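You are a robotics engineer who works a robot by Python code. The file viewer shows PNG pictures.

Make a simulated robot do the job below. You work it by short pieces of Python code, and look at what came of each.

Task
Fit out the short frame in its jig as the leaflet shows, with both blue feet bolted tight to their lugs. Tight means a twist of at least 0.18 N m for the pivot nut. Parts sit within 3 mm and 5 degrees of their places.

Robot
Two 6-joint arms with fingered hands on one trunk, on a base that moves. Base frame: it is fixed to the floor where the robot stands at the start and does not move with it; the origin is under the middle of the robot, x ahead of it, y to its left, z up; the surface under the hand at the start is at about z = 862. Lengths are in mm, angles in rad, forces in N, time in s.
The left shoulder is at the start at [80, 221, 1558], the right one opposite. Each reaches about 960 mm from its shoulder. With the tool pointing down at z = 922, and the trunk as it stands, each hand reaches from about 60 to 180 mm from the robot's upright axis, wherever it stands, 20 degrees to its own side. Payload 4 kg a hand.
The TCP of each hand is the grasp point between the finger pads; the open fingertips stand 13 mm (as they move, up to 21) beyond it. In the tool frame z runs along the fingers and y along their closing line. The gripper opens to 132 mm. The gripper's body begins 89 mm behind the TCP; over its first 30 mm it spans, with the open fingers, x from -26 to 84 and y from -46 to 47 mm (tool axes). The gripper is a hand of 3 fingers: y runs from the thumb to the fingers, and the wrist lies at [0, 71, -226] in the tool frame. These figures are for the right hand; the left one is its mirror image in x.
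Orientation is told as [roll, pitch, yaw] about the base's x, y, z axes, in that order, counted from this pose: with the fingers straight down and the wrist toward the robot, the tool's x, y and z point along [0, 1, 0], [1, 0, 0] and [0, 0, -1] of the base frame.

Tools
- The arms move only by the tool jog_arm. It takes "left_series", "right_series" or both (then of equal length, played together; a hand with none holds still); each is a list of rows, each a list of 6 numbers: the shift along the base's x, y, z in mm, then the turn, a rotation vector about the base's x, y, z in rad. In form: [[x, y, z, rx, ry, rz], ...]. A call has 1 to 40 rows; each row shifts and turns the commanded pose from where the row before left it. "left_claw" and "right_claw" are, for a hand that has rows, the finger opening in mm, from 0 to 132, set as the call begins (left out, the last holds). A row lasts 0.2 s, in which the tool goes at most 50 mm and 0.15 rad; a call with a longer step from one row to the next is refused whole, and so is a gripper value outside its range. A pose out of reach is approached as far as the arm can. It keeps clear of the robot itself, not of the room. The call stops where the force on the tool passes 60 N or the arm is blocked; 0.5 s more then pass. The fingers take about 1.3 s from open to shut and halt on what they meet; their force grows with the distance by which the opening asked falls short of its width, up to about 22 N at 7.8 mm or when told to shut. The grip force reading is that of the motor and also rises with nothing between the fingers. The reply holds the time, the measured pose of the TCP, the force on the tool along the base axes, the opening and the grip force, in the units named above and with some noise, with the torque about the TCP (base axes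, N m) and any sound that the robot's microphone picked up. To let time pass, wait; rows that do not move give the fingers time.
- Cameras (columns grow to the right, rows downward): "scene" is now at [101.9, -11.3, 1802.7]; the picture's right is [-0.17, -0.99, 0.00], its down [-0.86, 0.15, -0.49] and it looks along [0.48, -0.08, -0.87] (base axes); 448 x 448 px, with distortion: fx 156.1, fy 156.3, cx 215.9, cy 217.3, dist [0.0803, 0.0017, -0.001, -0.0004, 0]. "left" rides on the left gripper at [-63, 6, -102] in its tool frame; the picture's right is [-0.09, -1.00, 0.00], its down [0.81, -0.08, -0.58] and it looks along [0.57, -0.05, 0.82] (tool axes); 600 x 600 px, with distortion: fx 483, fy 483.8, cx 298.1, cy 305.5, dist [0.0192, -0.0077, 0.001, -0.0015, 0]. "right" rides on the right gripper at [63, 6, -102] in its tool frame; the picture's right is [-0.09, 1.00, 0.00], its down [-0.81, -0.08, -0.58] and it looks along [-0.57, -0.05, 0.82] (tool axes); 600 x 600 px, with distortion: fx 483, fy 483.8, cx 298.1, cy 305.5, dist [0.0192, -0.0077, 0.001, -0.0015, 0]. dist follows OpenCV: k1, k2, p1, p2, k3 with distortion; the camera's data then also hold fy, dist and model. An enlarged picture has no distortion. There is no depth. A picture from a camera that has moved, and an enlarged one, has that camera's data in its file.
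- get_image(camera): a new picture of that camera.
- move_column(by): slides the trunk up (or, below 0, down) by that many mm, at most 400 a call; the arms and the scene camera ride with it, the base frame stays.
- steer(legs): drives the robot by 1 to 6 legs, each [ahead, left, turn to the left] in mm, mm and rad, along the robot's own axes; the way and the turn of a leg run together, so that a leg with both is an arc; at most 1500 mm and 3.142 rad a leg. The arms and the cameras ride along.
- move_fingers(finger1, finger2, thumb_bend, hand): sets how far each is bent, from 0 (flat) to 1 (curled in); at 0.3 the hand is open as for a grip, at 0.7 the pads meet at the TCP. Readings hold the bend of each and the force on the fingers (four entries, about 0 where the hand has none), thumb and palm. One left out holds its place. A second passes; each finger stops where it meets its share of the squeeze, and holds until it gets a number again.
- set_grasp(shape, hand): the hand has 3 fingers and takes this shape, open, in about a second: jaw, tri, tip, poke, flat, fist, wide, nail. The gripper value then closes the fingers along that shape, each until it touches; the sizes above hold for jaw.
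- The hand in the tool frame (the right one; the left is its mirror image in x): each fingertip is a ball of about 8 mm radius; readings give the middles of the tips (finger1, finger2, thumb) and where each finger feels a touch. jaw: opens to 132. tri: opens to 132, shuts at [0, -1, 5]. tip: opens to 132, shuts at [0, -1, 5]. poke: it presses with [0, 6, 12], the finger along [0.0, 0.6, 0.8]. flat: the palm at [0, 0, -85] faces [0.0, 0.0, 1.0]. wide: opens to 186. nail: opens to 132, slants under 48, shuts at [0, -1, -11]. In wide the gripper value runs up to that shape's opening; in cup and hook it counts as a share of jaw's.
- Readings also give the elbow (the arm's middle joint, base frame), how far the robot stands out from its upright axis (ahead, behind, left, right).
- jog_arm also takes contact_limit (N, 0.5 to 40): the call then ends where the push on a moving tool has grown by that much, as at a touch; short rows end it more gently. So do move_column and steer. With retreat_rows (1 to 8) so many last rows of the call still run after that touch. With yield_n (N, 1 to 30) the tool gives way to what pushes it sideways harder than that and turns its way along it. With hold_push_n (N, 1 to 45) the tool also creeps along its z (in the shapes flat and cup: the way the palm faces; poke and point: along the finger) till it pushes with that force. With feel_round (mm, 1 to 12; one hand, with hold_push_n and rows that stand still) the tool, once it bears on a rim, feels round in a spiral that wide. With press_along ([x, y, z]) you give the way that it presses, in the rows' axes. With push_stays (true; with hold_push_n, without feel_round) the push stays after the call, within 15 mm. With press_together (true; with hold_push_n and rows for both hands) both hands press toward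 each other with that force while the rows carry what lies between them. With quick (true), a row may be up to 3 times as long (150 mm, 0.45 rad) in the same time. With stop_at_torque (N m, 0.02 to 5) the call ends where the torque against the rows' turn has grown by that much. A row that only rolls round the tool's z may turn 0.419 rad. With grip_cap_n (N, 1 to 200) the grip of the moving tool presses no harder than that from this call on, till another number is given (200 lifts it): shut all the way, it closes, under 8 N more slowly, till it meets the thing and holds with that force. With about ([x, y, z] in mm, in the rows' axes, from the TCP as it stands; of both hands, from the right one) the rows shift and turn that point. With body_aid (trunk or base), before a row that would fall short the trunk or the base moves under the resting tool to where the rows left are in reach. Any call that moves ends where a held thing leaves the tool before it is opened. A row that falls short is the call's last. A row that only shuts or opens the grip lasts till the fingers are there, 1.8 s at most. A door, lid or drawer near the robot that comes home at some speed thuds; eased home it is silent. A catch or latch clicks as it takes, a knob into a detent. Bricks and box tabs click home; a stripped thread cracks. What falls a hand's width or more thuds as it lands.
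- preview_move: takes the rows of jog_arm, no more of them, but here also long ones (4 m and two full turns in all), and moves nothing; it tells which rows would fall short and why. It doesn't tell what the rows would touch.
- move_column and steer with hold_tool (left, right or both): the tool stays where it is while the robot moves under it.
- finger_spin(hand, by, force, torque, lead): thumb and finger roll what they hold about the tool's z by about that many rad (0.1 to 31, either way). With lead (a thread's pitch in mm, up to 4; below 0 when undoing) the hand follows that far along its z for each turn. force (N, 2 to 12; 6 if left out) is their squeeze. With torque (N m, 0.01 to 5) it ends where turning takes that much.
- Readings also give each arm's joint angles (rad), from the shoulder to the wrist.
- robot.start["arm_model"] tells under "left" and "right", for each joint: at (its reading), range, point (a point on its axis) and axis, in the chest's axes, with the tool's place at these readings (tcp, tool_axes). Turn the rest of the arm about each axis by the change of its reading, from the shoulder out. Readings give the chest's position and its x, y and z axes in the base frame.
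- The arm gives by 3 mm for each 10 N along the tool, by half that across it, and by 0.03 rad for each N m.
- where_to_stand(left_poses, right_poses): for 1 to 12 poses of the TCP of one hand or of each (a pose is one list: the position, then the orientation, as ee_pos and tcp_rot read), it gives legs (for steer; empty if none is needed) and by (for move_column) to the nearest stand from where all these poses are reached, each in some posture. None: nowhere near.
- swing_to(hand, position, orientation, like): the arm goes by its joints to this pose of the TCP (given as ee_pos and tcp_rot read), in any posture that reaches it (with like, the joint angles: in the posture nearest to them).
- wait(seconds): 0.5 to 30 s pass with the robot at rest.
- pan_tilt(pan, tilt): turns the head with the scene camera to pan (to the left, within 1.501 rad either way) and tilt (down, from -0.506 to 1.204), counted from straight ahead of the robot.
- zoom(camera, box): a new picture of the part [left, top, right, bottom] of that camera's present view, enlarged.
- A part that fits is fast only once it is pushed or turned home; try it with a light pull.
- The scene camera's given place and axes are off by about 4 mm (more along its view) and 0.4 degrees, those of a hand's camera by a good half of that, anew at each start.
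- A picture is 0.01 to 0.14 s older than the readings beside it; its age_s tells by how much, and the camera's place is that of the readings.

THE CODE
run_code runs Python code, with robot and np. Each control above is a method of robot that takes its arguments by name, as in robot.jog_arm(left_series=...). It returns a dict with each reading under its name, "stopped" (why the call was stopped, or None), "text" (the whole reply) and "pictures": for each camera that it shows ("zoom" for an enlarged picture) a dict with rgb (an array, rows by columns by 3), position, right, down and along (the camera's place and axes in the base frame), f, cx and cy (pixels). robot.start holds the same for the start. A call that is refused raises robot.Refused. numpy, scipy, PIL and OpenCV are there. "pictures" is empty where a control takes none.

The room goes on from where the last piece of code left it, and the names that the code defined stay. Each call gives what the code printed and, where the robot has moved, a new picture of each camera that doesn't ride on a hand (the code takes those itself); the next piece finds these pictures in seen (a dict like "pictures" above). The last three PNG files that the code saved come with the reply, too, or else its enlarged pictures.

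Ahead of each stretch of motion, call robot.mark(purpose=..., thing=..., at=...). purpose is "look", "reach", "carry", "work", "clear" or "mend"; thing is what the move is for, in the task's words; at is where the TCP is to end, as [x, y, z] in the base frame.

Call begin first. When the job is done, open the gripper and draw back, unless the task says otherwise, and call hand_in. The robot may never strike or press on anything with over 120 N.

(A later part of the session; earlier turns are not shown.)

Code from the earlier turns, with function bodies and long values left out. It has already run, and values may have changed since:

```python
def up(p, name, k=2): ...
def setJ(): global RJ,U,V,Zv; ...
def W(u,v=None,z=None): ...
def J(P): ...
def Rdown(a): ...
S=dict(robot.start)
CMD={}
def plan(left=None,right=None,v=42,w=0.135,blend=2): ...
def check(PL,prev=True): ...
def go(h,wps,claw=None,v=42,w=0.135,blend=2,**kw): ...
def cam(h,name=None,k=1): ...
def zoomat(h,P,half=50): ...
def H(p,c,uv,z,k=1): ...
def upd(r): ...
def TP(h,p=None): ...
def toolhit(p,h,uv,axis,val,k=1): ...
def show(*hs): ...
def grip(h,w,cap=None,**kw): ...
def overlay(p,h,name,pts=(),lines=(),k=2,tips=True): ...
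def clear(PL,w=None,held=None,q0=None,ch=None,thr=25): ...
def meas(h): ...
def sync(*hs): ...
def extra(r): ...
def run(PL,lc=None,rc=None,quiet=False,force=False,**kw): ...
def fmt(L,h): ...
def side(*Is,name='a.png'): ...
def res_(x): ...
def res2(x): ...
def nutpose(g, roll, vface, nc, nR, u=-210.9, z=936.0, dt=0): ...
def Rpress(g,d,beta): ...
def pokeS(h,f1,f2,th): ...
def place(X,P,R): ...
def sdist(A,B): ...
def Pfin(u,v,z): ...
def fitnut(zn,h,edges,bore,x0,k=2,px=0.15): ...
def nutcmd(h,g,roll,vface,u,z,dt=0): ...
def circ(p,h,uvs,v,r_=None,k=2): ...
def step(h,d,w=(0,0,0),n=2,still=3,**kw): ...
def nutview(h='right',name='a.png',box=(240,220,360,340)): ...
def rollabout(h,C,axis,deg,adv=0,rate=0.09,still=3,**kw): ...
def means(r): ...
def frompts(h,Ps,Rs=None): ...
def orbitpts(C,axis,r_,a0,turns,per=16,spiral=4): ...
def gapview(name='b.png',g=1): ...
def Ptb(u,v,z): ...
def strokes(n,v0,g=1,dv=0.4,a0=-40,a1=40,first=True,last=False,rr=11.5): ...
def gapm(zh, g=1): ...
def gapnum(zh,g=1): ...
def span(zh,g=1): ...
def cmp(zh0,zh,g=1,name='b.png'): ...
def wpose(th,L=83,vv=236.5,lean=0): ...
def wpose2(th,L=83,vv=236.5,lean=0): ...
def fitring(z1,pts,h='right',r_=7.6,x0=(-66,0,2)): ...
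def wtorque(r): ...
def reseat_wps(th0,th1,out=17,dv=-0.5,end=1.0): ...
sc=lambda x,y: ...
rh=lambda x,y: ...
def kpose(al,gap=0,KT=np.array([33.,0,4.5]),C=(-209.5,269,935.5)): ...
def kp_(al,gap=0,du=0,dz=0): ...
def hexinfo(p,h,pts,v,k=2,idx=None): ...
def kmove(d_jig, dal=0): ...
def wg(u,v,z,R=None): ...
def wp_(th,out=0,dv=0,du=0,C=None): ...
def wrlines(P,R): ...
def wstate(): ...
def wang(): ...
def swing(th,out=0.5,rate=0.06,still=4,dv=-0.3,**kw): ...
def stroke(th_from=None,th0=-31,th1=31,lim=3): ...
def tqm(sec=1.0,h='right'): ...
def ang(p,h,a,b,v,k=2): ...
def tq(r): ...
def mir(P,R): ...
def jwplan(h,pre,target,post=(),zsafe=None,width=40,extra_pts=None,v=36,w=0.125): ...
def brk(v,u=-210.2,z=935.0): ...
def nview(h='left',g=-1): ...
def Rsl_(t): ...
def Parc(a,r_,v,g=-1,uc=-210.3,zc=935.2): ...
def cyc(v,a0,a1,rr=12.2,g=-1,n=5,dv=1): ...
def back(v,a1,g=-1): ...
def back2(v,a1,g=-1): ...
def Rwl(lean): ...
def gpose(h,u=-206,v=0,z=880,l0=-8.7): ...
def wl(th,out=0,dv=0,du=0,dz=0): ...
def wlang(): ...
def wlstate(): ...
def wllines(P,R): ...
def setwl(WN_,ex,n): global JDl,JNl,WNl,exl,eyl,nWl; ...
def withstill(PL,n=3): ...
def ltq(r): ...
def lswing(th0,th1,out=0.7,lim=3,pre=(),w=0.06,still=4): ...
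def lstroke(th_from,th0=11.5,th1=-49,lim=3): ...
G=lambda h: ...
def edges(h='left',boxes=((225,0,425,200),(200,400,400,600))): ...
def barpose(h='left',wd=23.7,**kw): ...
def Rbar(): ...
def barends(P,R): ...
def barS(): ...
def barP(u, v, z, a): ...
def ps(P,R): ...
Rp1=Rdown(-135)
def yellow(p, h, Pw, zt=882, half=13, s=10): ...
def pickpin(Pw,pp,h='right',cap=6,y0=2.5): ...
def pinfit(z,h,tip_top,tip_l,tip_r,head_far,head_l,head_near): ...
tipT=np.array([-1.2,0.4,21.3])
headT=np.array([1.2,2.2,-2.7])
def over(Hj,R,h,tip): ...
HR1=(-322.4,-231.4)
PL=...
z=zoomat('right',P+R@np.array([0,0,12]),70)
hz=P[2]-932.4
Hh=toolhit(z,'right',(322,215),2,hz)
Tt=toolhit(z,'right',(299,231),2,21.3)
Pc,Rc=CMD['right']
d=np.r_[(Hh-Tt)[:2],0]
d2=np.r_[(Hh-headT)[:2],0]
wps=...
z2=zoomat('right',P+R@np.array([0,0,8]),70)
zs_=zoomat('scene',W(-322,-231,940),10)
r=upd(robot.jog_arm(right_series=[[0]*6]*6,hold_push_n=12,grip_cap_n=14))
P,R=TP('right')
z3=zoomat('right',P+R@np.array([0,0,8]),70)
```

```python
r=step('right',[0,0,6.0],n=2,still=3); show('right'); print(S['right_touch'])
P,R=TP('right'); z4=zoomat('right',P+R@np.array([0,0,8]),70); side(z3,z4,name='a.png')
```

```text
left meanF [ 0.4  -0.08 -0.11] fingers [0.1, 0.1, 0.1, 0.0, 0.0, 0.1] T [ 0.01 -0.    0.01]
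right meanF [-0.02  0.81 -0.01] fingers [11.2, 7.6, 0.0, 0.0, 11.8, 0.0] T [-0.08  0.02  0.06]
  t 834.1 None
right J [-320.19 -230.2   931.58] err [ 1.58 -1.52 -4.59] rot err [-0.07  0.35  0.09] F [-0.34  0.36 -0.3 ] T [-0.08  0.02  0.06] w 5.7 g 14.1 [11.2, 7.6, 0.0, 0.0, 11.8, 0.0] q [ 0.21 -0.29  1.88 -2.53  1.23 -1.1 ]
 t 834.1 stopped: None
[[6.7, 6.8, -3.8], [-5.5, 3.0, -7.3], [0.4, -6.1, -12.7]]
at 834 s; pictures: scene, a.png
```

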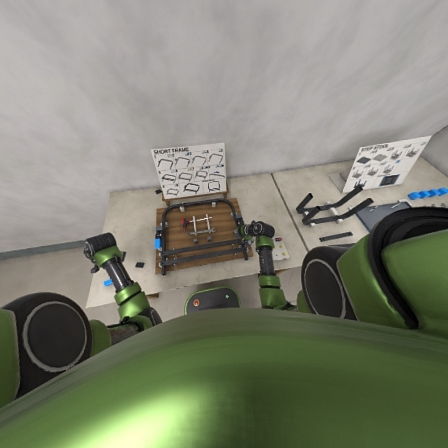

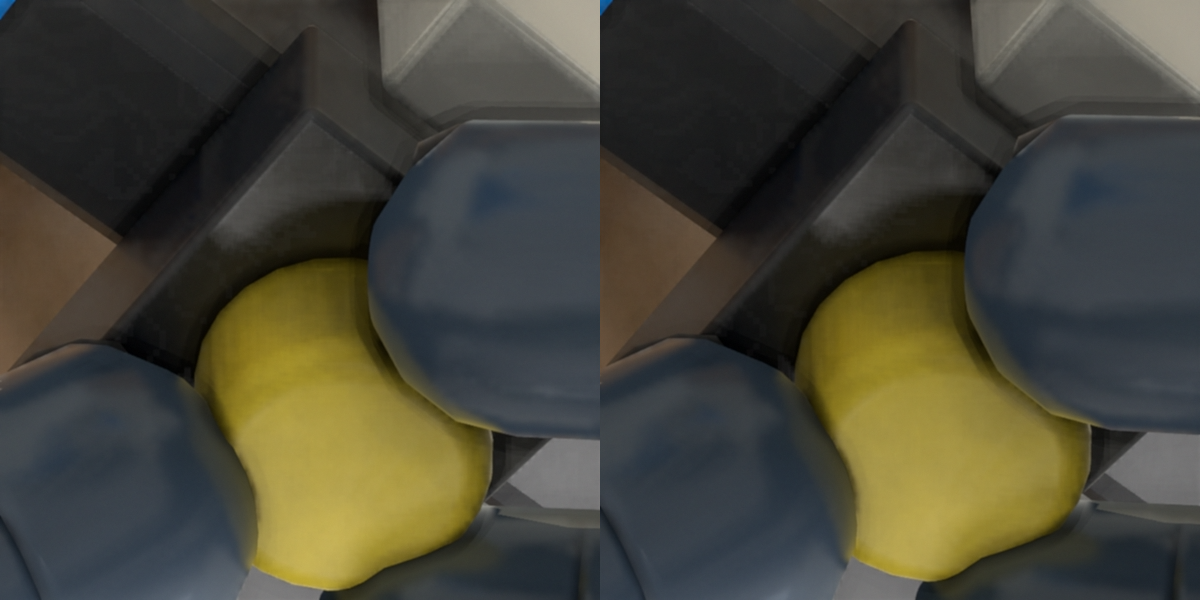

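```python
r=step('right',[0,0,2.2],n=1,still=3); show('right')
P,R=TP('right'); z5=zoomat('right',P+R@np.array([0,0,8]),70); side(z4,z5,name='a.png')
```

```text
left meanF [ 0.09 -0.29  0.43] fingers [0.0, 0.0, 0.0, 0.0, 0.0, 0.0] T [-0.02  0.02  0.  ]
right meanF [ 0.69 -0.41 -4.59] fingers [10.5, 6.7, 0.1, 0.0, 9.3, 0.0] T [-0.04 -0.    0.01]
  t 835.0 None
right J [-322.11 -229.28  932.85] err [-0.35 -0.61 -5.51] rot err [0.11 0.38 0.01] F [ 0.87 -0.25 -5.7 ] T [-0.04 -0.    0.01] w 4.7 g 14.5 [10.5, 6.7, 0.1, 0.0, 9.3, 0.0] q [ 0.21 -0.29  1.88 -2.53  1.23 -1.1 ]
 t 835.0 stopped: None
at 835 s; pictures: scene, a.png
```

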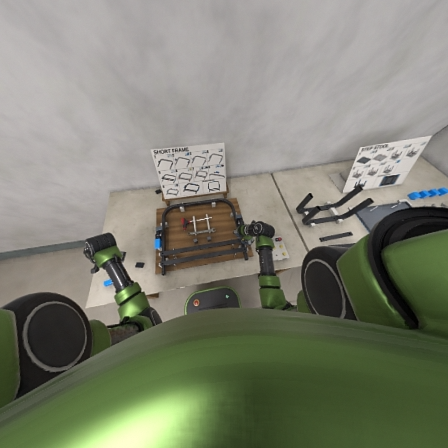

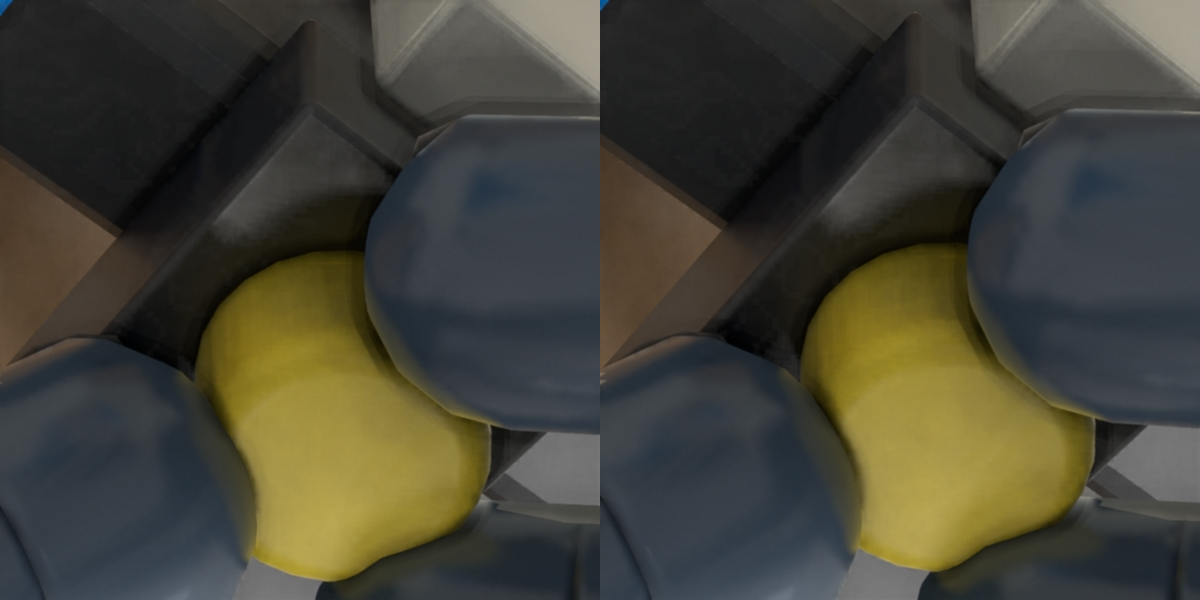

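```python
def release(h,w):
    r=upd(robot.jog_arm(**{h+'_series':[[0]*6],h+'_claw':w})); sync(h); extra(r) if r['stopped'] else None; return r
def topin(Pj,R,via=()):
    Pc,Rc=CMD['right']
    PL=plan(right=[(Pc+Zv*28,Rc)]+list(via)+[(W(Pj[0],Pj[1],935)+0.15*(np.r_[(Pc-W(Pj[0],Pj[1],935))[:2],0]),R),(W(Pj[0],Pj[1],915),R),(W(Pj[0],Pj[1],898),R)],v=42,w=0.13,blend=1.5)
    check(PL,prev=False); clear(PL,w={'right':27},thr=12)
    robot.mark(purpose='reach',thing='yellow pin',at=[float(x) for x in W(Pj[0],Pj[1],873)])
    r=run(PL); assert not r['stopped']
    pp=cam('right'); overlay(pp,'right','a.png',pts=[W(Pj[0],Pj[1],882)],lines=[[W(Pj[0]+8*np.cos(t),Pj[1]+8*np.sin(t),882) for t in np.linspace(0,6.3,30)]],k=1); return pp
robot.mark(purpose='clear',thing='first yellow pin',at=[float(x) for x in W(-322,-231,960)])
release('right',27)
pp=topin((-427.3,-465.6),Rp1)
zR=zoomat('scene',W(-350,-225,935),12); up(zR,'b.png',1)
```

```text
right 9 rows; end q [ 1.05 -0.11  1.61 -2.47  1.69 -1.82] min margin 0.29@6 max err 0.000 dq 0.15
right near: {'legR': (-3, 0), 'tray': (-3, 9), 'stopsR': (-5, 0)}
arm-arm min 282 at row 5 of 9
right J [-429.29 -466.58  899.95] err [-1.99 -0.98  1.95] rot err [ 0.12 -0.26 -0.3 ] F [0.1  0.59 0.8 ] T [ 0.    0.02 -0.03] w 27.3 g 0.1 [0.0, 0.1, 0.0, 0.1, 0.0, 0.0] q [ 1.07 -0.12  1.63 -2.46  1.71 -1.83]
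 t 839.3 stopped: None
at 839 s; pictures: scene, a.png, b.png
```

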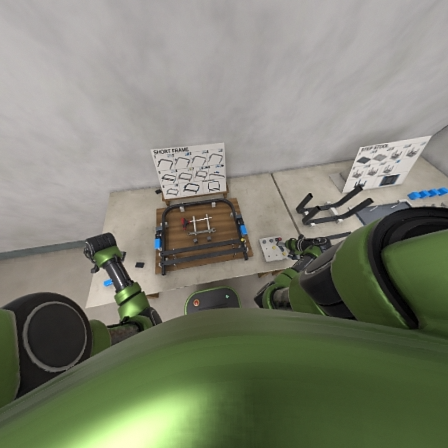

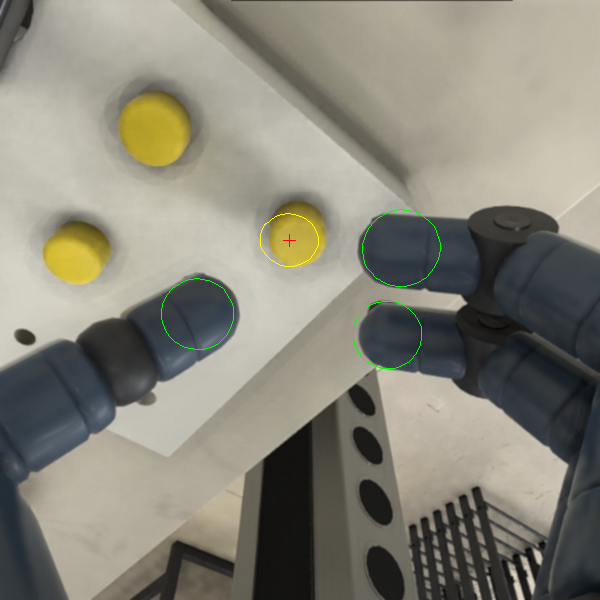

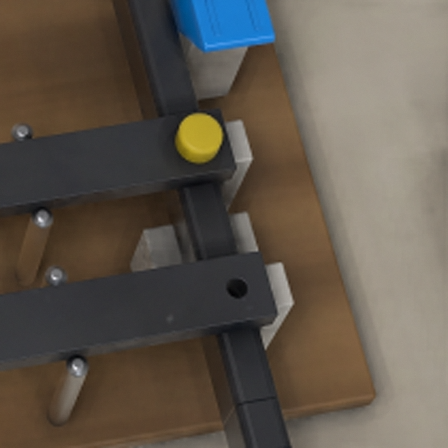

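```python
def pickpin(Pw,pp,h='right',cap=6,y0=2.2,xb=1.2):
    c,wd=yellow(pp,h,Pw); print('pin in tool',c.round(1),'dia %.1f'%wd); assert 14<wd<17.5
    Pc,Rc=CMD[h]; P1=Pc+Rc@np.array([c[0]+xb,c[1]-y0,0])
    d=c[2]+8
    r=go(h,[(P1+Rc@np.array([0,0,d-14]),Rc),(P1+Rc@np.array([0,0,d-6]),Rc),(P1+Rc@np.array([0,0,d+7]),Rc)],v=5,blend=0.5,contact_limit=2.5,quiet=True)
    assert r['stopped'] and meas(h)[0][2]<876,meas(h)[0]
    r=grip(h,0,cap=cap,hold_push_n=3); print(S[h+'_touch']); return r
def liftpin(at):
    robot.mark(purpose='carry',thing='yellow pin',at=[float(x) for x in at])
    r=step('right',[0,0,34],n=5,still=1); print(S['right_touch'],S['right_fingertips'],S['right_width']); sync('right')
    P,R=TP('right'); z=zoomat('right',P,90); zs_=zoomat('scene',P,10); side(z,zs_,name='a.png'); return z,zs_
r=pickpin(W(-427.3,-465.6,882),pp)
z,zs_=liftpin(W(-377,-231,931))
```

```text
pin in tool [ 0.7  0.2 17.9] dia 15.4
right J [-425.01 -465.71  872.98] err [-0.47  0.1  -0.61] rot err [-0.06  0.1  -0.06] F [-0.13  0.43  2.7 ] T [-0.01  0.04  0.02] w 6.1 g 6.1 [1.6, 4.4, 0.0, 0.0, 5.6, 0.0] q [ 1.06 -0.1   1.53 -2.47  1.64 -1.87]
 t 843.1 stopped: None
   tips [[11.4, 8.8, -11.4], [-12.5, 12.6, -11.2], [0.6, -12.3, -12.2]]
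[[5.4, 5.6, -11.1], [-7.0, 8.0, -5.5], [-1.0, -6.2, -10.6]]
  t 844.7 None
[[4.8, 5.6, -9.6], [-7.8, 8.4, -9.2], [-1.6, -5.0, -11.8]] [[11.6, 8.8, -10.8], [-11.8, 11.5, -11.6], [0.6, -12.3, -12.2]] 5.4
at 845 s; pictures: scene, a.png
```

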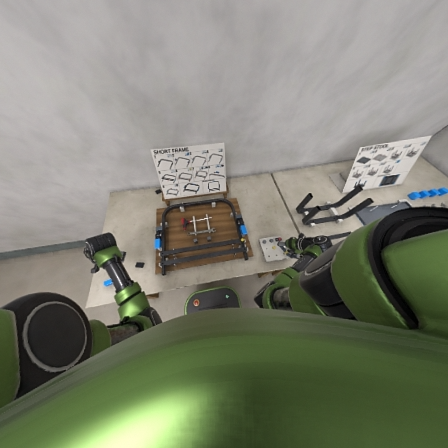

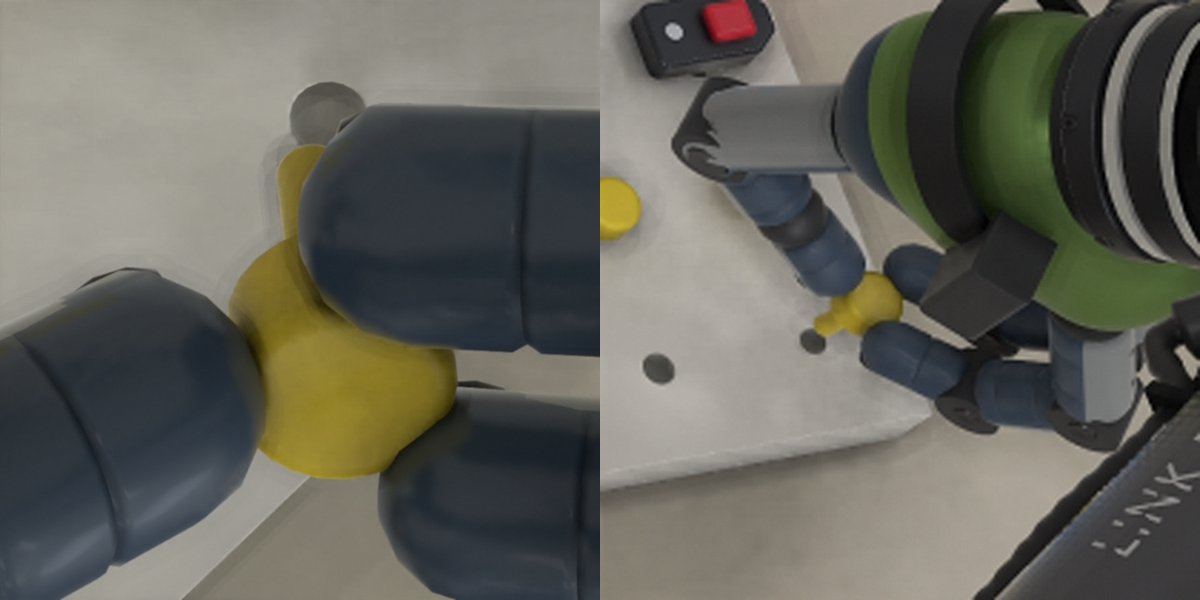

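```python
def pinhand(z,tip,near,right):
    T=toolhit(z,'right',tip,2,21.3); a=toolhit(z,'right',near,2,-10.5); b=toolhit(z,'right',right,2,-8); Hd=np.array([a[0]+8,b[1]-8,-2.7]); print('tip',T.round(1),'head',Hd.round(1)); return T,Hd
tipT,headT=pinhand(z,(311,175),(340,478),(456,385))
def carrypin(Hj,R,via=()):
    Pc,Rc=CMD['right']; e=over(Hj,R,22,tipT)[0]; last=via[-1][0] if via else Pc; dd=np.r_[(last-e)[:2],0]; dd/=np.linalg.norm(dd)
    PL=plan(right=[(Pc+Zv*45+0.1*np.r_[(e-Pc)[:2],0]*min(1,200/np.linalg.norm(e-Pc)),Rc)]+list(via)+[(e+dd*22,R),over(Hj,R,12,tipT),over(Hj,R,4.5,tipT)],v=36,w=0.12,blend=1.5)
    print([J(P+R_@tipT).round(0) for P,R_ in zip(*PL['right'][1:])]); check(PL,prev=False)
    r=run(PL); assert not r['stopped']; print(S['right_touch'])
    P,R=TP('right'); z=zoomat('right',P+R@np.array([0,0,12]),70); zs_=zoomat('scene',W(Hj[0],Hj[1],940),10); side(z,zs_,name='a.png'); return z
z=carrypin((-377.5,-231.4),Rp1)
```

```text
tip [-1.5  0.9 21.3] head [-1.1  2.8 -2.7]
[array([-427., -465.,  885.]), array([-426., -461.,  895.]), array([-423., -448.,  919.]), array([-418., -423.,  933.]), array([-411., -390.,  937.]), array([-404., -358.,  941.]), array([-397., -325.,  945.]), array([-390., -292.,  949.]), array([-384., -260.,  952.]), array([-379., -237.,  943.]), array([-377., -231.,  937.])]
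right 10 rows; end q [ 0.26 -0.42  2.04 -2.52  1.29 -1.12] min margin 0.25@1 max err 0.000 dq 0.14
right J [-377.51 -230.21  958.68] err [-1.7   1.64  0.48] rot err [-0.1   0.33  0.36] F [0.28 0.46 0.4 ] T [-0.03  0.02 -0.04] w 4.9 g 5.8 [1.7, 3.9, 0.0, 0.0, 4.6, 0.0] q [ 0.27 -0.43  2.06 -2.52  1.3  -1.12]
 t 847.3 stopped: None
[[5.7, 5.9, -10.7], [-6.7, 6.8, -8.4], [-1.1, -5.2, -10.5]]
at 847 s; pictures: scene, a.png
```

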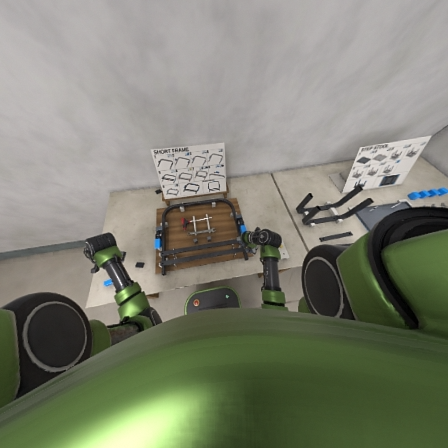

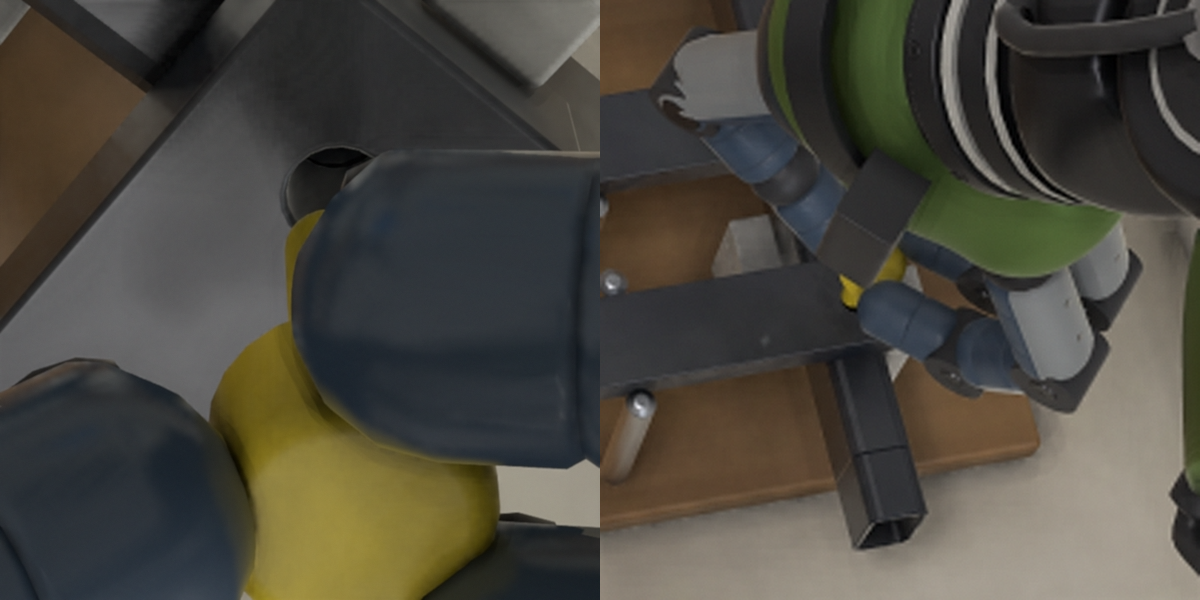

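```python
def insertpin(z,hole,tip):
    P,R=TP('right',z); hz=P[2]-932.4
    Hh=toolhit(z,'right',hole,2,hz); Tt=toolhit(z,'right',tip,2,21.3); print('hole',Hh.round(1),'tip',Tt.round(1))
    Pc,Rc=CMD['right']; d=np.r_[(Hh-Tt)[:2],0]; d2=np.r_[(Hh-headT)[:2],0]
    wps=[(Pc+Rc@(d+[0,0,max(0.5,hz-21.3-2)]),Rc),(Pc+Rc@(d+[0,0,hz-21.3+3]),Rc),(Pc+Rc@(d2+[0,0,hz-21.3+11]),Rc),(Pc+Rc@(d2+[0,0,hz+4]),Rc)]
    robot.mark(purpose='work',thing='yellow pin',at=[float(x) for x in wps[-1][0]])
    r=run(withstill(plan(right=wps,v=3.5,blend=0.5),2),contact_limit=3,quiet=True); zz=meas('right')[0][2]; print('z',zz,r['stopped'] and 'touch',np.array(S['right_contact_force'])@RJ); extra(r) if 'heard' in r['text'] else None
    return zz
def presspull(h='right',F=12,cap=14,pull=8.0):
    r=upd(robot.jog_arm(**{h+'_series':[[0]*6]*6},hold_push_n=F,grip_cap_n=cap)); sync(h); show(h); extra(r); ok='snap' in r['text'] or 'click' in r['text']
    if ok: r=step(h,[0,0,pull],n=2,still=3); extra(r); print('z',meas(h)[0][2])
    return ok
zz=insertpin(z,(335,196),(329,248))
if zz<935.5: print(presspull())
P,R=TP('right'); z2=zoomat('right',P+R@np.array([0,0,8]),70); up(z2,'a.png',1)
```

```text
hole [-0.8  2.4 26.3] tip [-2.1  1.8 21.3]
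z 932.2016184931894 touch [ 0.16 -0.23  0.4 ]
   > heard: snap
   > stopped in row 11 (right hand): the force on the tool changed by as much as was asked; the commanded pose now lies on the row's line, as far along as the tool got
right J [-374.66 -230.89  931.11] err [ 0.22 -0.02 -0.25] rot err [-0.   -0.   -0.02] F [-2.13  0.58 13.  ] T [-0.01  0.05 -0.04] w 5.7 g 14.0 [7.3, 14.3, 0.0, 0.0, 17.8, 0.0] q [ 0.27 -0.42  1.97 -2.51  1.24 -1.18]
 t 851.2 stopped: None
   > left_mean force: [0.1, -0.13, 0.02]
   > right_mean force: [-2.09, 0.9, 9.45]
False
at 851 s; pictures: scene, a.png
```

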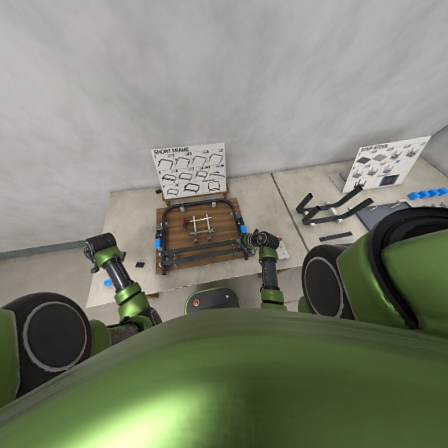

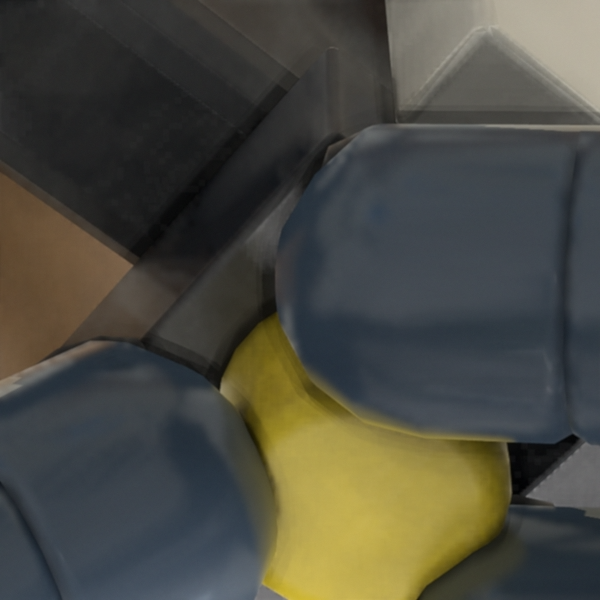

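```python
r=step('right',[0,0,8.0],n=2,still=3); extra(r); print(meas('right')[0][2])
F=np.array(r['right_mean force'])@RJ
if F[2]<-2.5:
    robot.mark(purpose='clear',thing='yellow pin',at=[float(x) for x in W(-377,-231,960)])
    release('right',27)
    Rp3=Rdown(-120)
    pp=topin((-382.3,-465.3),Rp3)
    zR=zoomat('scene',W(-350,-225,935),12); up(zR,'b.png',1)
```

```text
left meanF [ 0.15 -0.03  0.17] fingers [0.0, 0.1, 0.0, 0.0, 0.0, 0.0] T [ 0.02 -0.    0.  ]
right meanF [ 0.2   2.38 -2.74] fingers [5.6, 9.9, 0.0, 0.0, 10.8, 0.0] T [-0.02 -0.01 -0.02]
  t 852.3 None
   > left_mean force: [0.15, 0.0, 0.17]
   > right_mean force: [-0.22, 2.38, -2.74]
932.0267449389066
right 9 rows; end q [ 0.93  0.01  1.49 -2.5   1.78 -1.94] min margin 0.19@6 max err 0.000 dq 0.15
right near: {'legR': (-2, 0), 'tray': (-3, 9), 'stopsR': (-2, 0)}
arm-arm min 281 at row 4 of 9
right J [-382.38 -463.7   900.02] err [-0.08  1.6   2.02] rot err [ 0.07 -0.07  0.11] F [ 0.26 -0.25  0.  ] T [-0.02 -0.02  0.02] w 27.7 g 0.1 [0.1, 0.0, 0.1, 0.1, 0.0, 0.1] q [ 0.94 -0.    1.51 -2.5   1.79 -1.94]
 t 856.9 stopped: None
at 857 s; pictures: scene, a.png, b.png
```

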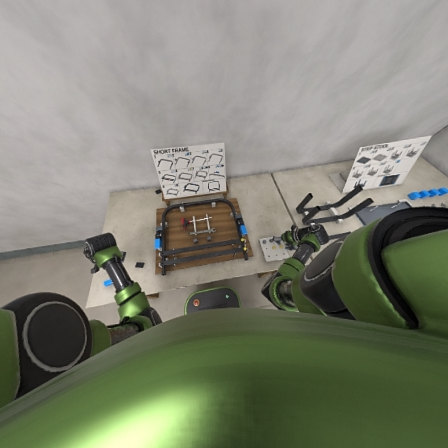

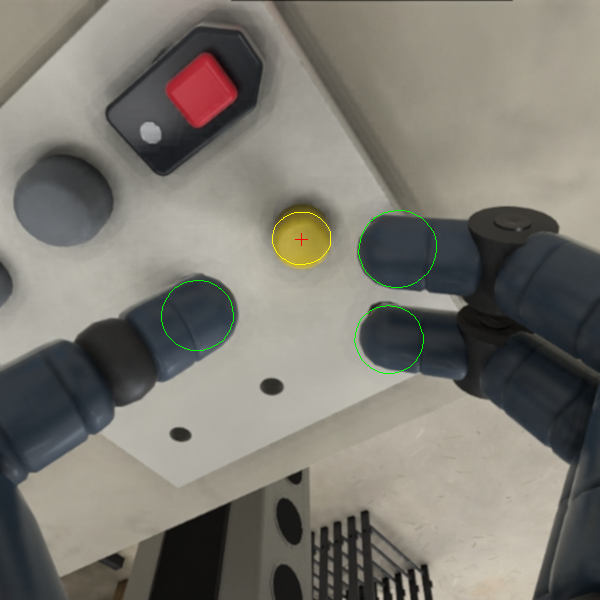

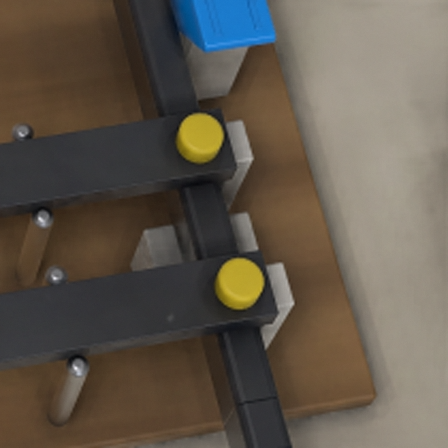

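```python
SW={'a':zoomat('right',W(-338,-466,885),100)}
r=pickpin(W(-382.3,-465.3,882),pp,xb=0.6)
SW['b']=cam('right')
z,zs_=liftpin(W(-322,230,931))
```

```text
pin in tool [-0.5  1.3 18. ] dia 15.4
right J [-382.21 -462.83  873.56] err [ 0.16  0.12 -1.01] rot err [-0.11  0.11  0.03] F [-0.71 -0.59  1.5 ] T [-0.01  0.    0.06] w 7.1 g 5.7 [4.1, 2.4, 0.1, 0.1, 5.6, 0.0] q [ 0.94  0.01  1.42 -2.5   1.72 -1.99]
 t 860.8 stopped: None
   tips [[11.8, 12.7, -11.6], [-12.2, 9.6, -11.2], [0.5, -12.3, -11.9]]
[[7.4, 7.5, -5.5], [-5.8, 6.5, -7.4], [-0.1, -4.9, -10.8]]
  t 862.3 None
[[6.4, 8.3, -6.1], [-6.2, 5.8, -8.2], [0.8, -3.6, -11.9]] [[11.8, 12.7, -11.6], [-12.2, 9.6, -11.2], [0.1, -11.0, -12.8]] 6.9
at 862 s; pictures: scene, a.png
```

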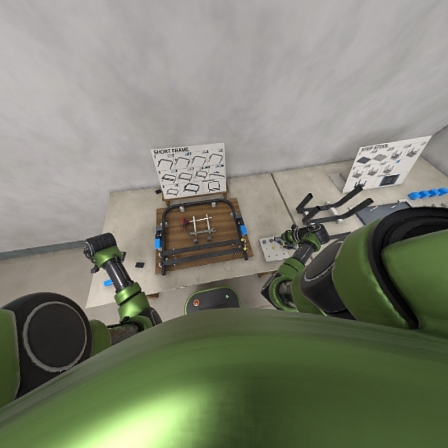

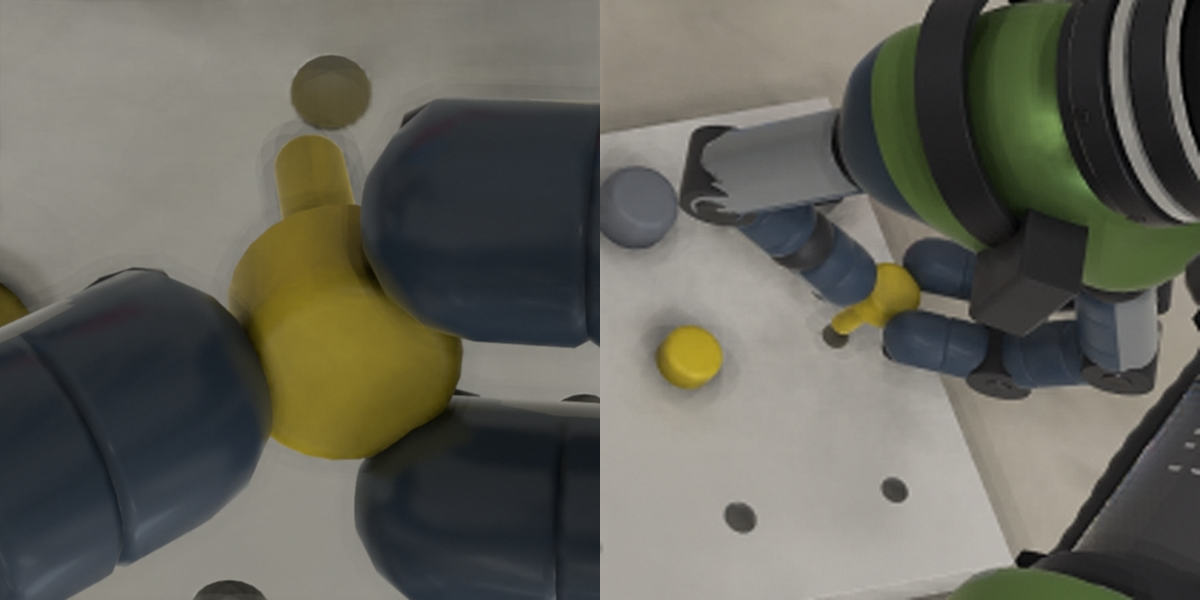

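```python
tipT,headT=pinhand(z,(310,166),(348,459),(461,362))
RpL=Rdown(-72)
z=carrypin((-322.4,230.1),RpL,via=[(W(-352,-300,982),Rdown(-124)),(W(-330,-50,985),Rdown(-105))])
```

```text
tip [-0.7  0.9 21.3] head [ 0.5  3.2 -2.7]
[array([-383., -463.,  885.]), array([-383., -459.,  896.]), array([-381., -444.,  921.]), array([-376., -417.,  936.]), array([-369., -384.,  943.]), array([-363., -350.,  950.]), array([-356., -317.,  957.]), array([-352., -283.,  961.]), array([-348., -249.,  961.]), array([-345., -214.,  962.]), array([-342., -180.,  962.]), array([-339., -145.,  963.]), array([-336., -111.,  963.]), array([-333.,  -77.,  963.]), array([-331.,  -42.,  963.]), array([-330.,   -8.,  962.]), array([-329.,   27.,  961.]), array([-327.,   61.,  960.]), array([-326.,   96.,  958.]), array([-325.,  130.,  957.]), array([-324.,  165.,  956.]), array([-323.,  199.,  954.]), array([-323.,  224.,  944.]), array([-322.,  230.,  937.])]
right 23 rows; end q [-0.85  0.38  1.17 -2.51  1.23 -1.16] min margin 0.15@1 max err 0.000 dq 0.12
right J [-322.62  230.8   958.13] err [-0.58 -0.32 -0.07] rot err [-0.2   0.04  0.3 ] F [-0.12 -0.08 -1.  ] T [-0.03 -0.02  0.04] w 7.0 g 6.2 [3.2, 1.6, 0.0, 0.0, 4.1, 0.1] q [-0.85  0.37  1.2  -2.52  1.24 -1.15]
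 t 867.4 stopped: None
[[6.7, 6.8, -6.6], [-6.3, 7.0, -8.4], [1.2, -3.7, -11.6]]
at 867 s; pictures: scene, a.png
```

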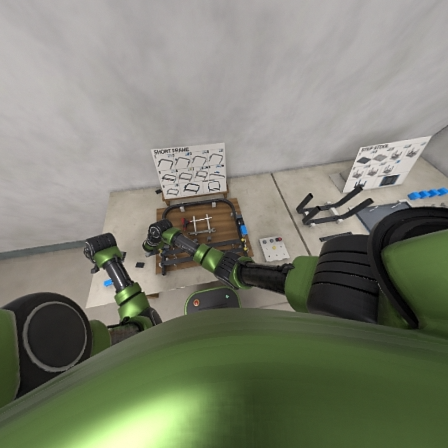

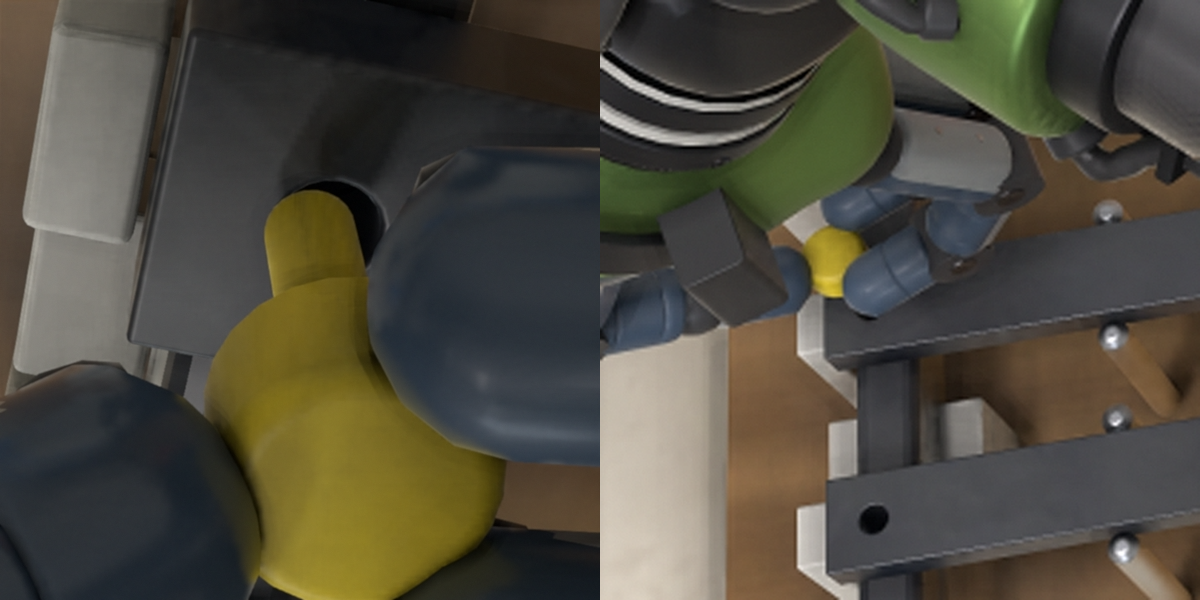

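```python
def insertpin(z,hole,tip):
    P,R=TP('right',z); hz=P[2]-932.4
    Hh=toolhit(z,'right',hole,2,hz); Tt=toolhit(z,'right',tip,2,21.3); print('hole',Hh.round(1),'tip',Tt.round(1))
    Pc,Rc=CMD['right']; d=np.r_[(Hh-Tt)[:2],0]; d2=np.r_[(Hh-headT)[:2],0]
    wps=[(Pc+Rc@(d+[0,0,max(0.5,hz-21.3-2)]),Rc),(Pc+Rc@(d+[0,0,hz-21.3+3]),Rc),(Pc+Rc@(d2+[0,0,hz-21.3+11]),Rc),(Pc+Rc@(d2+[0,0,hz+4]),Rc)]
    robot.mark(purpose='work',thing='yellow pin',at=[float(x) for x in wps[-1][0]])
    r=run(withstill(plan(right=wps,v=3.5,blend=0.5),2),contact_limit=3,quiet=True); zz=meas('right')[0][2]; sn='snap' in r['text']; print('z',zz,r['stopped'] and 'touch',np.array(S['right_contact_force'])@RJ,'snap',sn)
    if zz>935.5: return False
    r=upd(robot.jog_arm(right_series=[[0]*6]*5,hold_push_n=12,grip_cap_n=14)); sync('right'); show('right'); sn=sn or 'snap' in r['text']; print('snap',sn)
    if not sn: return False
    r=step('right',[0,0,8.2],n=2,still=3); F=np.array(r['right_mean force'])@RJ; print('z',meas('right')[0][2]); return F[2]<-2.2
ok=insertpin(z,(331,230),(309,228)); print(ok)
P,R=TP('right'); z2=zoomat('right',P+R@np.array([0,0,8]),70); up(z2,'a.png',1)
```

```text
hole [-3.   1.9 25.7] tip [-0.5  0.6 21.3]
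z 942.1055225616384 touch [2.39 0.29 0.3 ] snap False
False
at 869 s; pictures: scene, a.png
```

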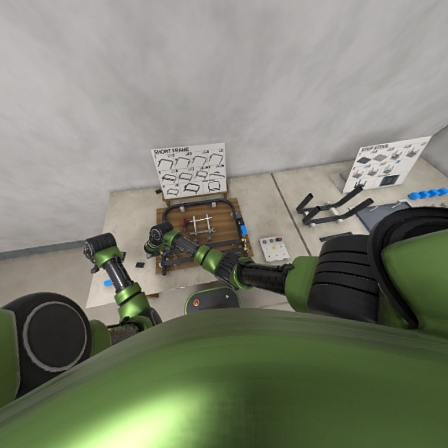

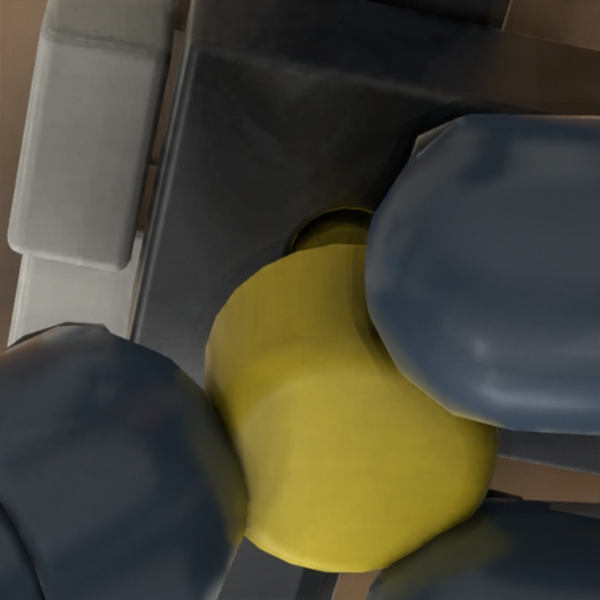

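```python
hz=P[2]-932.4; a=toolhit(z2,'right',(348,208),2,hz); print('hole far rim',a.round(1),'centre x',a[0]-3.6,[toolhit(z2,'right',p,2,hz).round(1) for p in ((290,250),)])
print('head',toolhit(z2,'right',(350,572),2,-10.5).round(1),toolhit(z2,'right',(497,460),2,-8).round(1),toolhit(z2,'right',(335,243),2,-2.7).round(1))
show('right')
```

```text
hole far rim [4.4 3.4 9.5] centre x 0.8481849312553913 [array([ 2. , -0.4,  9.5])]
head [ -7.3   2.1 -10.5] [-2.4 10.6 -8. ] [ 8.8  2.8 -2.7]
right J [-325.77  231.58  941.91] err [-0.24  0.43 -0.19] rot err [ 0.03 -0.03  0.03] F [2.39 0.29 0.3 ] T [0.02 0.02 0.  ] w 7.1 g 4.8 [4.9, 1.8, 0.0, 0.0, 3.4, 0.1] q [-0.85  0.37  1.16 -2.51  1.2  -1.17]
 t 869.4 stopped: stopped in row 8 (right hand): the force on the tool changed by as much as was asked; the commanded pose now lies on the row's line, as far along as the tool got
at 869 s; pictures: none, as the robot has not moved
```

```python
r=step('right',[1.8,0.3,0],n=1,still=2)
Pc,Rc=CMD['right']
r=run(withstill(plan(right=[(Pc-Zv*13,Rc)],v=3,blend=0.5),2),contact_limit=3)
P,R=TP('right'); z2=zoomat('right',P+R@np.array([0,0,8]),70); up(z2,'a.png',1)
```

```text
left meanF [-0.5  -0.43 -0.01] fingers [0.0, 0.0, 0.1, 0.0, 0.0, 0.0] T [ 0.   -0.04  0.  ]
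right meanF [-0.34 -0.05 -0.26] fingers [3.3, 2.5, 0.0, 0.1, 3.1, 0.0] T [-0.02  0.02  0.03]
  t 870.1 None
right J [-325.38  233.19  933.07] err [-0.7   0.65  0.23] rot err [-0.02  0.03  0.  ] F [ 0.65  0.8  -1.8 ] T [-0.01 -0.02  0.01] w 6.5 g 5.1 [4.9, 2.5, 0.0, 0.1, 3.6, 0.0] q [-0.85  0.38  1.11 -2.5   1.17 -1.19]
 t 871.8 stopped: stopped in row 6 (right hand): the force on the tool changed by as much as was asked; the commanded pose now lies on the row's line, as far along as the tool got
   > heard: snap
   > stopped in row 6 (right hand): the force on the tool changed by as much as was asked; the commanded pose now lies on the row's line, as far along as the tool got
at 872 s; pictures: scene, a.png
```

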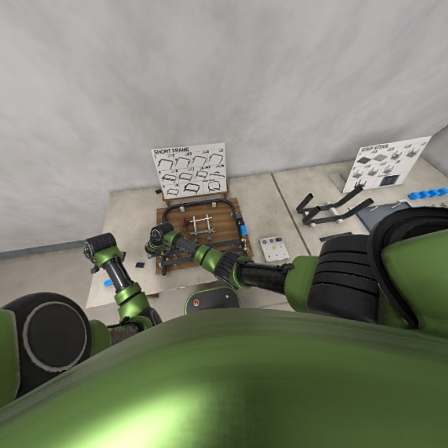

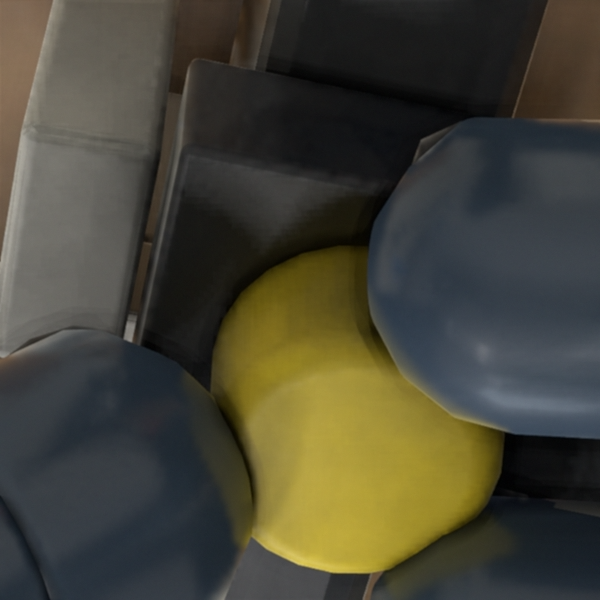

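```python
r=upd(robot.jog_arm(right_series=[[0]*6]*5,hold_push_n=10,grip_cap_n=14)); sync('right'); show('right')
r=step('right',[0,0,7.5],n=2,still=3); F=np.array(r['right_mean force'])@RJ; print('z',meas('right')[0][2])
if F[2]<-2.2:
    robot.mark(purpose='clear',thing='yellow pin',at=[float(x) for x in W(-322,230,960)])
    release('right',27)
    Rp2=Rdown(-125)
    pp=topin((-382.3,-420.5),Rp2,via=[(W(-328,100,972),Rdown(-85)),(W(-350,-250,972),Rdown(-122))])
    zL=zoomat('scene',W(-350,225,935),12); up(zL,'b.png',1)
```

```text
right J [-325.35  230.84  931.36] err [-0.77 -0.41 -0.12] rot err [-0.02  0.05  0.02] F [-1.2  -1.62  9.4 ] T [-0.05 -0.04 -0.01] w 7.4 g 13.8 [14.3, 12.3, 0.0, 0.0, 15.9, 0.0] q [-0.85  0.38  1.1  -2.5   1.16 -1.2 ]
 t 873.0 stopped: None
left meanF [-0.08  0.13  0.25] fingers [0.1, 0.0, 0.0, 0.1, 0.1, 0.1] T [-0.02  0.01 -0.01]
right meanF [ 0.5  -0.27 -3.73] fingers [12.3, 9.8, 0.0, 0.0, 9.0, 0.1] T [-0.05 -0.01 -0.02]
  t 874.1 None
z 932.7028948128192
right 19 rows; end q [ 0.86 -0.1   1.61 -2.47  1.69 -1.81] min margin 0.31@17 max err 0.000 dq 0.15
right near: {'legL': (1, 0), 'tray': (-3, 19), 'stopsR': (11, 14), 'stopsL': (-6, 0)}
arm-arm min 101 at row 1 of 19
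right J [-383.98 -421.01  899.56] err [-1.68 -0.51  1.56] rot err [ 0.21 -0.29  0.03] F [-0.03 -0.2  -0.2 ] T [-0.   -0.01  0.01] w 27.1 g 0.1 [0.0, 0.0, 0.0, 0.1, 0.0, 0.0] q [ 0.88 -0.11  1.63 -2.46  1.7  -1.81]
 t 880.4 stopped: None
at 880 s; pictures: scene, a.png, b.png
```

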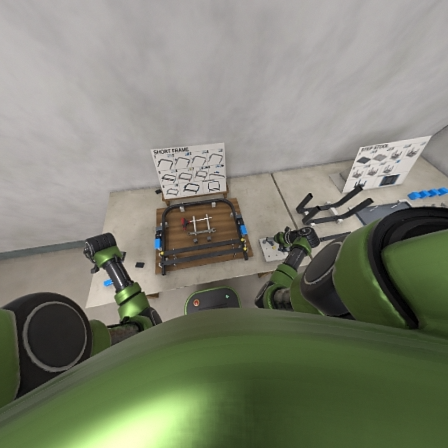

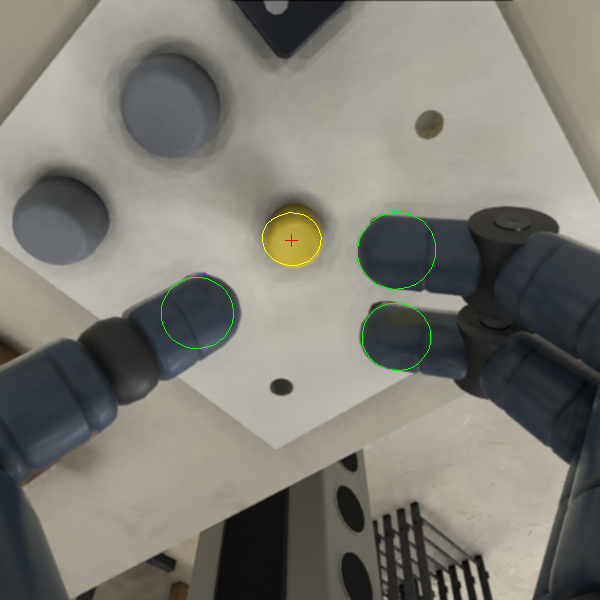

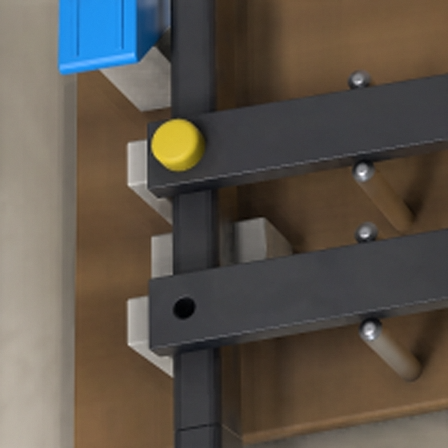

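```python
BV={'a':pp}
print('near left hole',H(zL,'scene',(184,307),932.4))
r=pickpin(W(-382.3,-420.5,882),pp,xb=0.7)
BV['b']=cam('right')
z,zs_=liftpin(W(-377,230,931))
```

```text
near left hole [-377.23  229.44  932.4 ]
pin in tool [ 0.1 -0.8 17.6] dia 15.3
right J [-379.75 -419.15  872.99] err [-1.34  1.18 -0.13] rot err [-0.11  0.03 -0.14] F [-0.33 -0.14  3.3 ] T [-0.02  0.06 -0.03] w 6.0 g 5.8 [1.5, 4.2, 0.0, 0.1, 5.7, 0.0] q [ 0.86 -0.09  1.53 -2.47  1.63 -1.85]
 t 884.6 stopped: None
   tips [[13.0, 9.4, -10.7], [-11.6, 12.5, -10.9], [-0.6, -12.2, -11.6]]
[[6.0, 6.3, -11.0], [-7.6, 8.0, -5.0], [-0.6, -5.0, -9.4]]
  t 886.3 None
[[5.7, 6.0, -10.1], [-7.0, 7.8, -5.4], [-0.9, -4.9, -11.1]] [[13.0, 9.4, -10.7], [-12.2, 13.3, -9.8], [-0.6, -12.2, -11.6]] 5.6
at 886 s; pictures: scene, a.png
```

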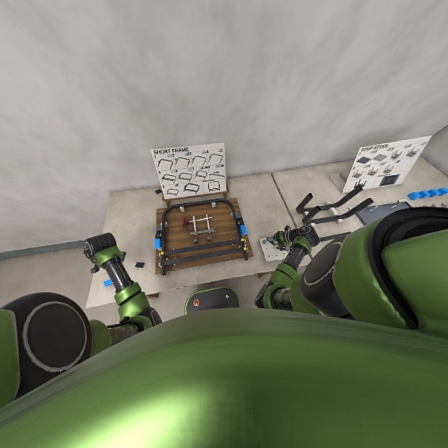

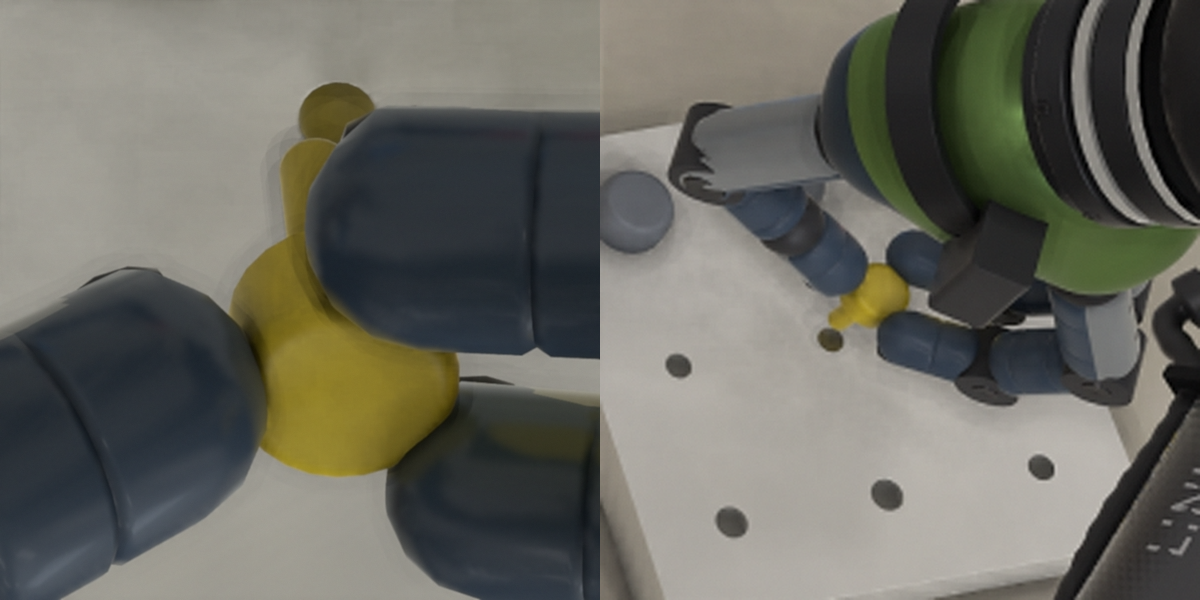

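```python
tipT,headT=pinhand(z,(315,168),(342,476),(459,385))
RpL=Rdown(-74)
z=carrypin((-377.6,230.0),RpL,via=[(W(-372,-290,980),Rdown(-126)),(W(-365,-50,982),Rdown(-107))])
```

```text
tip [-0.9  1.2 21.3] head [-0.9  2.9 -2.7]
[array([-381., -420.,  885.]), array([-381., -415.,  896.]), array([-380., -400.,  923.]), array([-379., -370.,  938.]), array([-376., -336.,  947.]), array([-374., -302.,  955.]), array([-373., -267.,  959.]), array([-372., -231.,  959.]), array([-371., -196.,  959.]), array([-370., -160.,  960.]), array([-368., -124.,  960.]), array([-367.,  -89.,  960.]), array([-367.,  -53.,  960.]), array([-368.,  -17.,  960.]), array([-369.,   18.,  959.]), array([-370.,   54.,  958.]), array([-372.,   90.,  957.]), array([-373.,  125.,  956.]), array([-375.,  161.,  956.]), array([-376.,  196.,  954.]), array([-377.,  224.,  944.]), array([-378.,  230.,  937.])]
right 21 rows; end q [-0.94  0.27  1.34 -2.56  1.2  -1.02] min margin 0.25@1 max err 0.000 dq 0.14
right J [-378.38  233.17  959.11] err [-1.3   1.72  0.91] rot err [-0.33 -0.2  -0.44] F [-0.04  0.92  0.1 ] T [-0.03 -0.02  0.02] w 5.6 g 5.8 [2.7, 4.7, 0.0, 0.1, 5.2, 0.0] q [-0.94  0.26  1.36 -2.58  1.2  -0.99]
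 t 891.1 stopped: None
[[6.4, 5.2, -7.8], [-6.8, 7.0, -5.3], [0.0, -5.2, -10.7]]
at 891 s; pictures: scene, a.png
```

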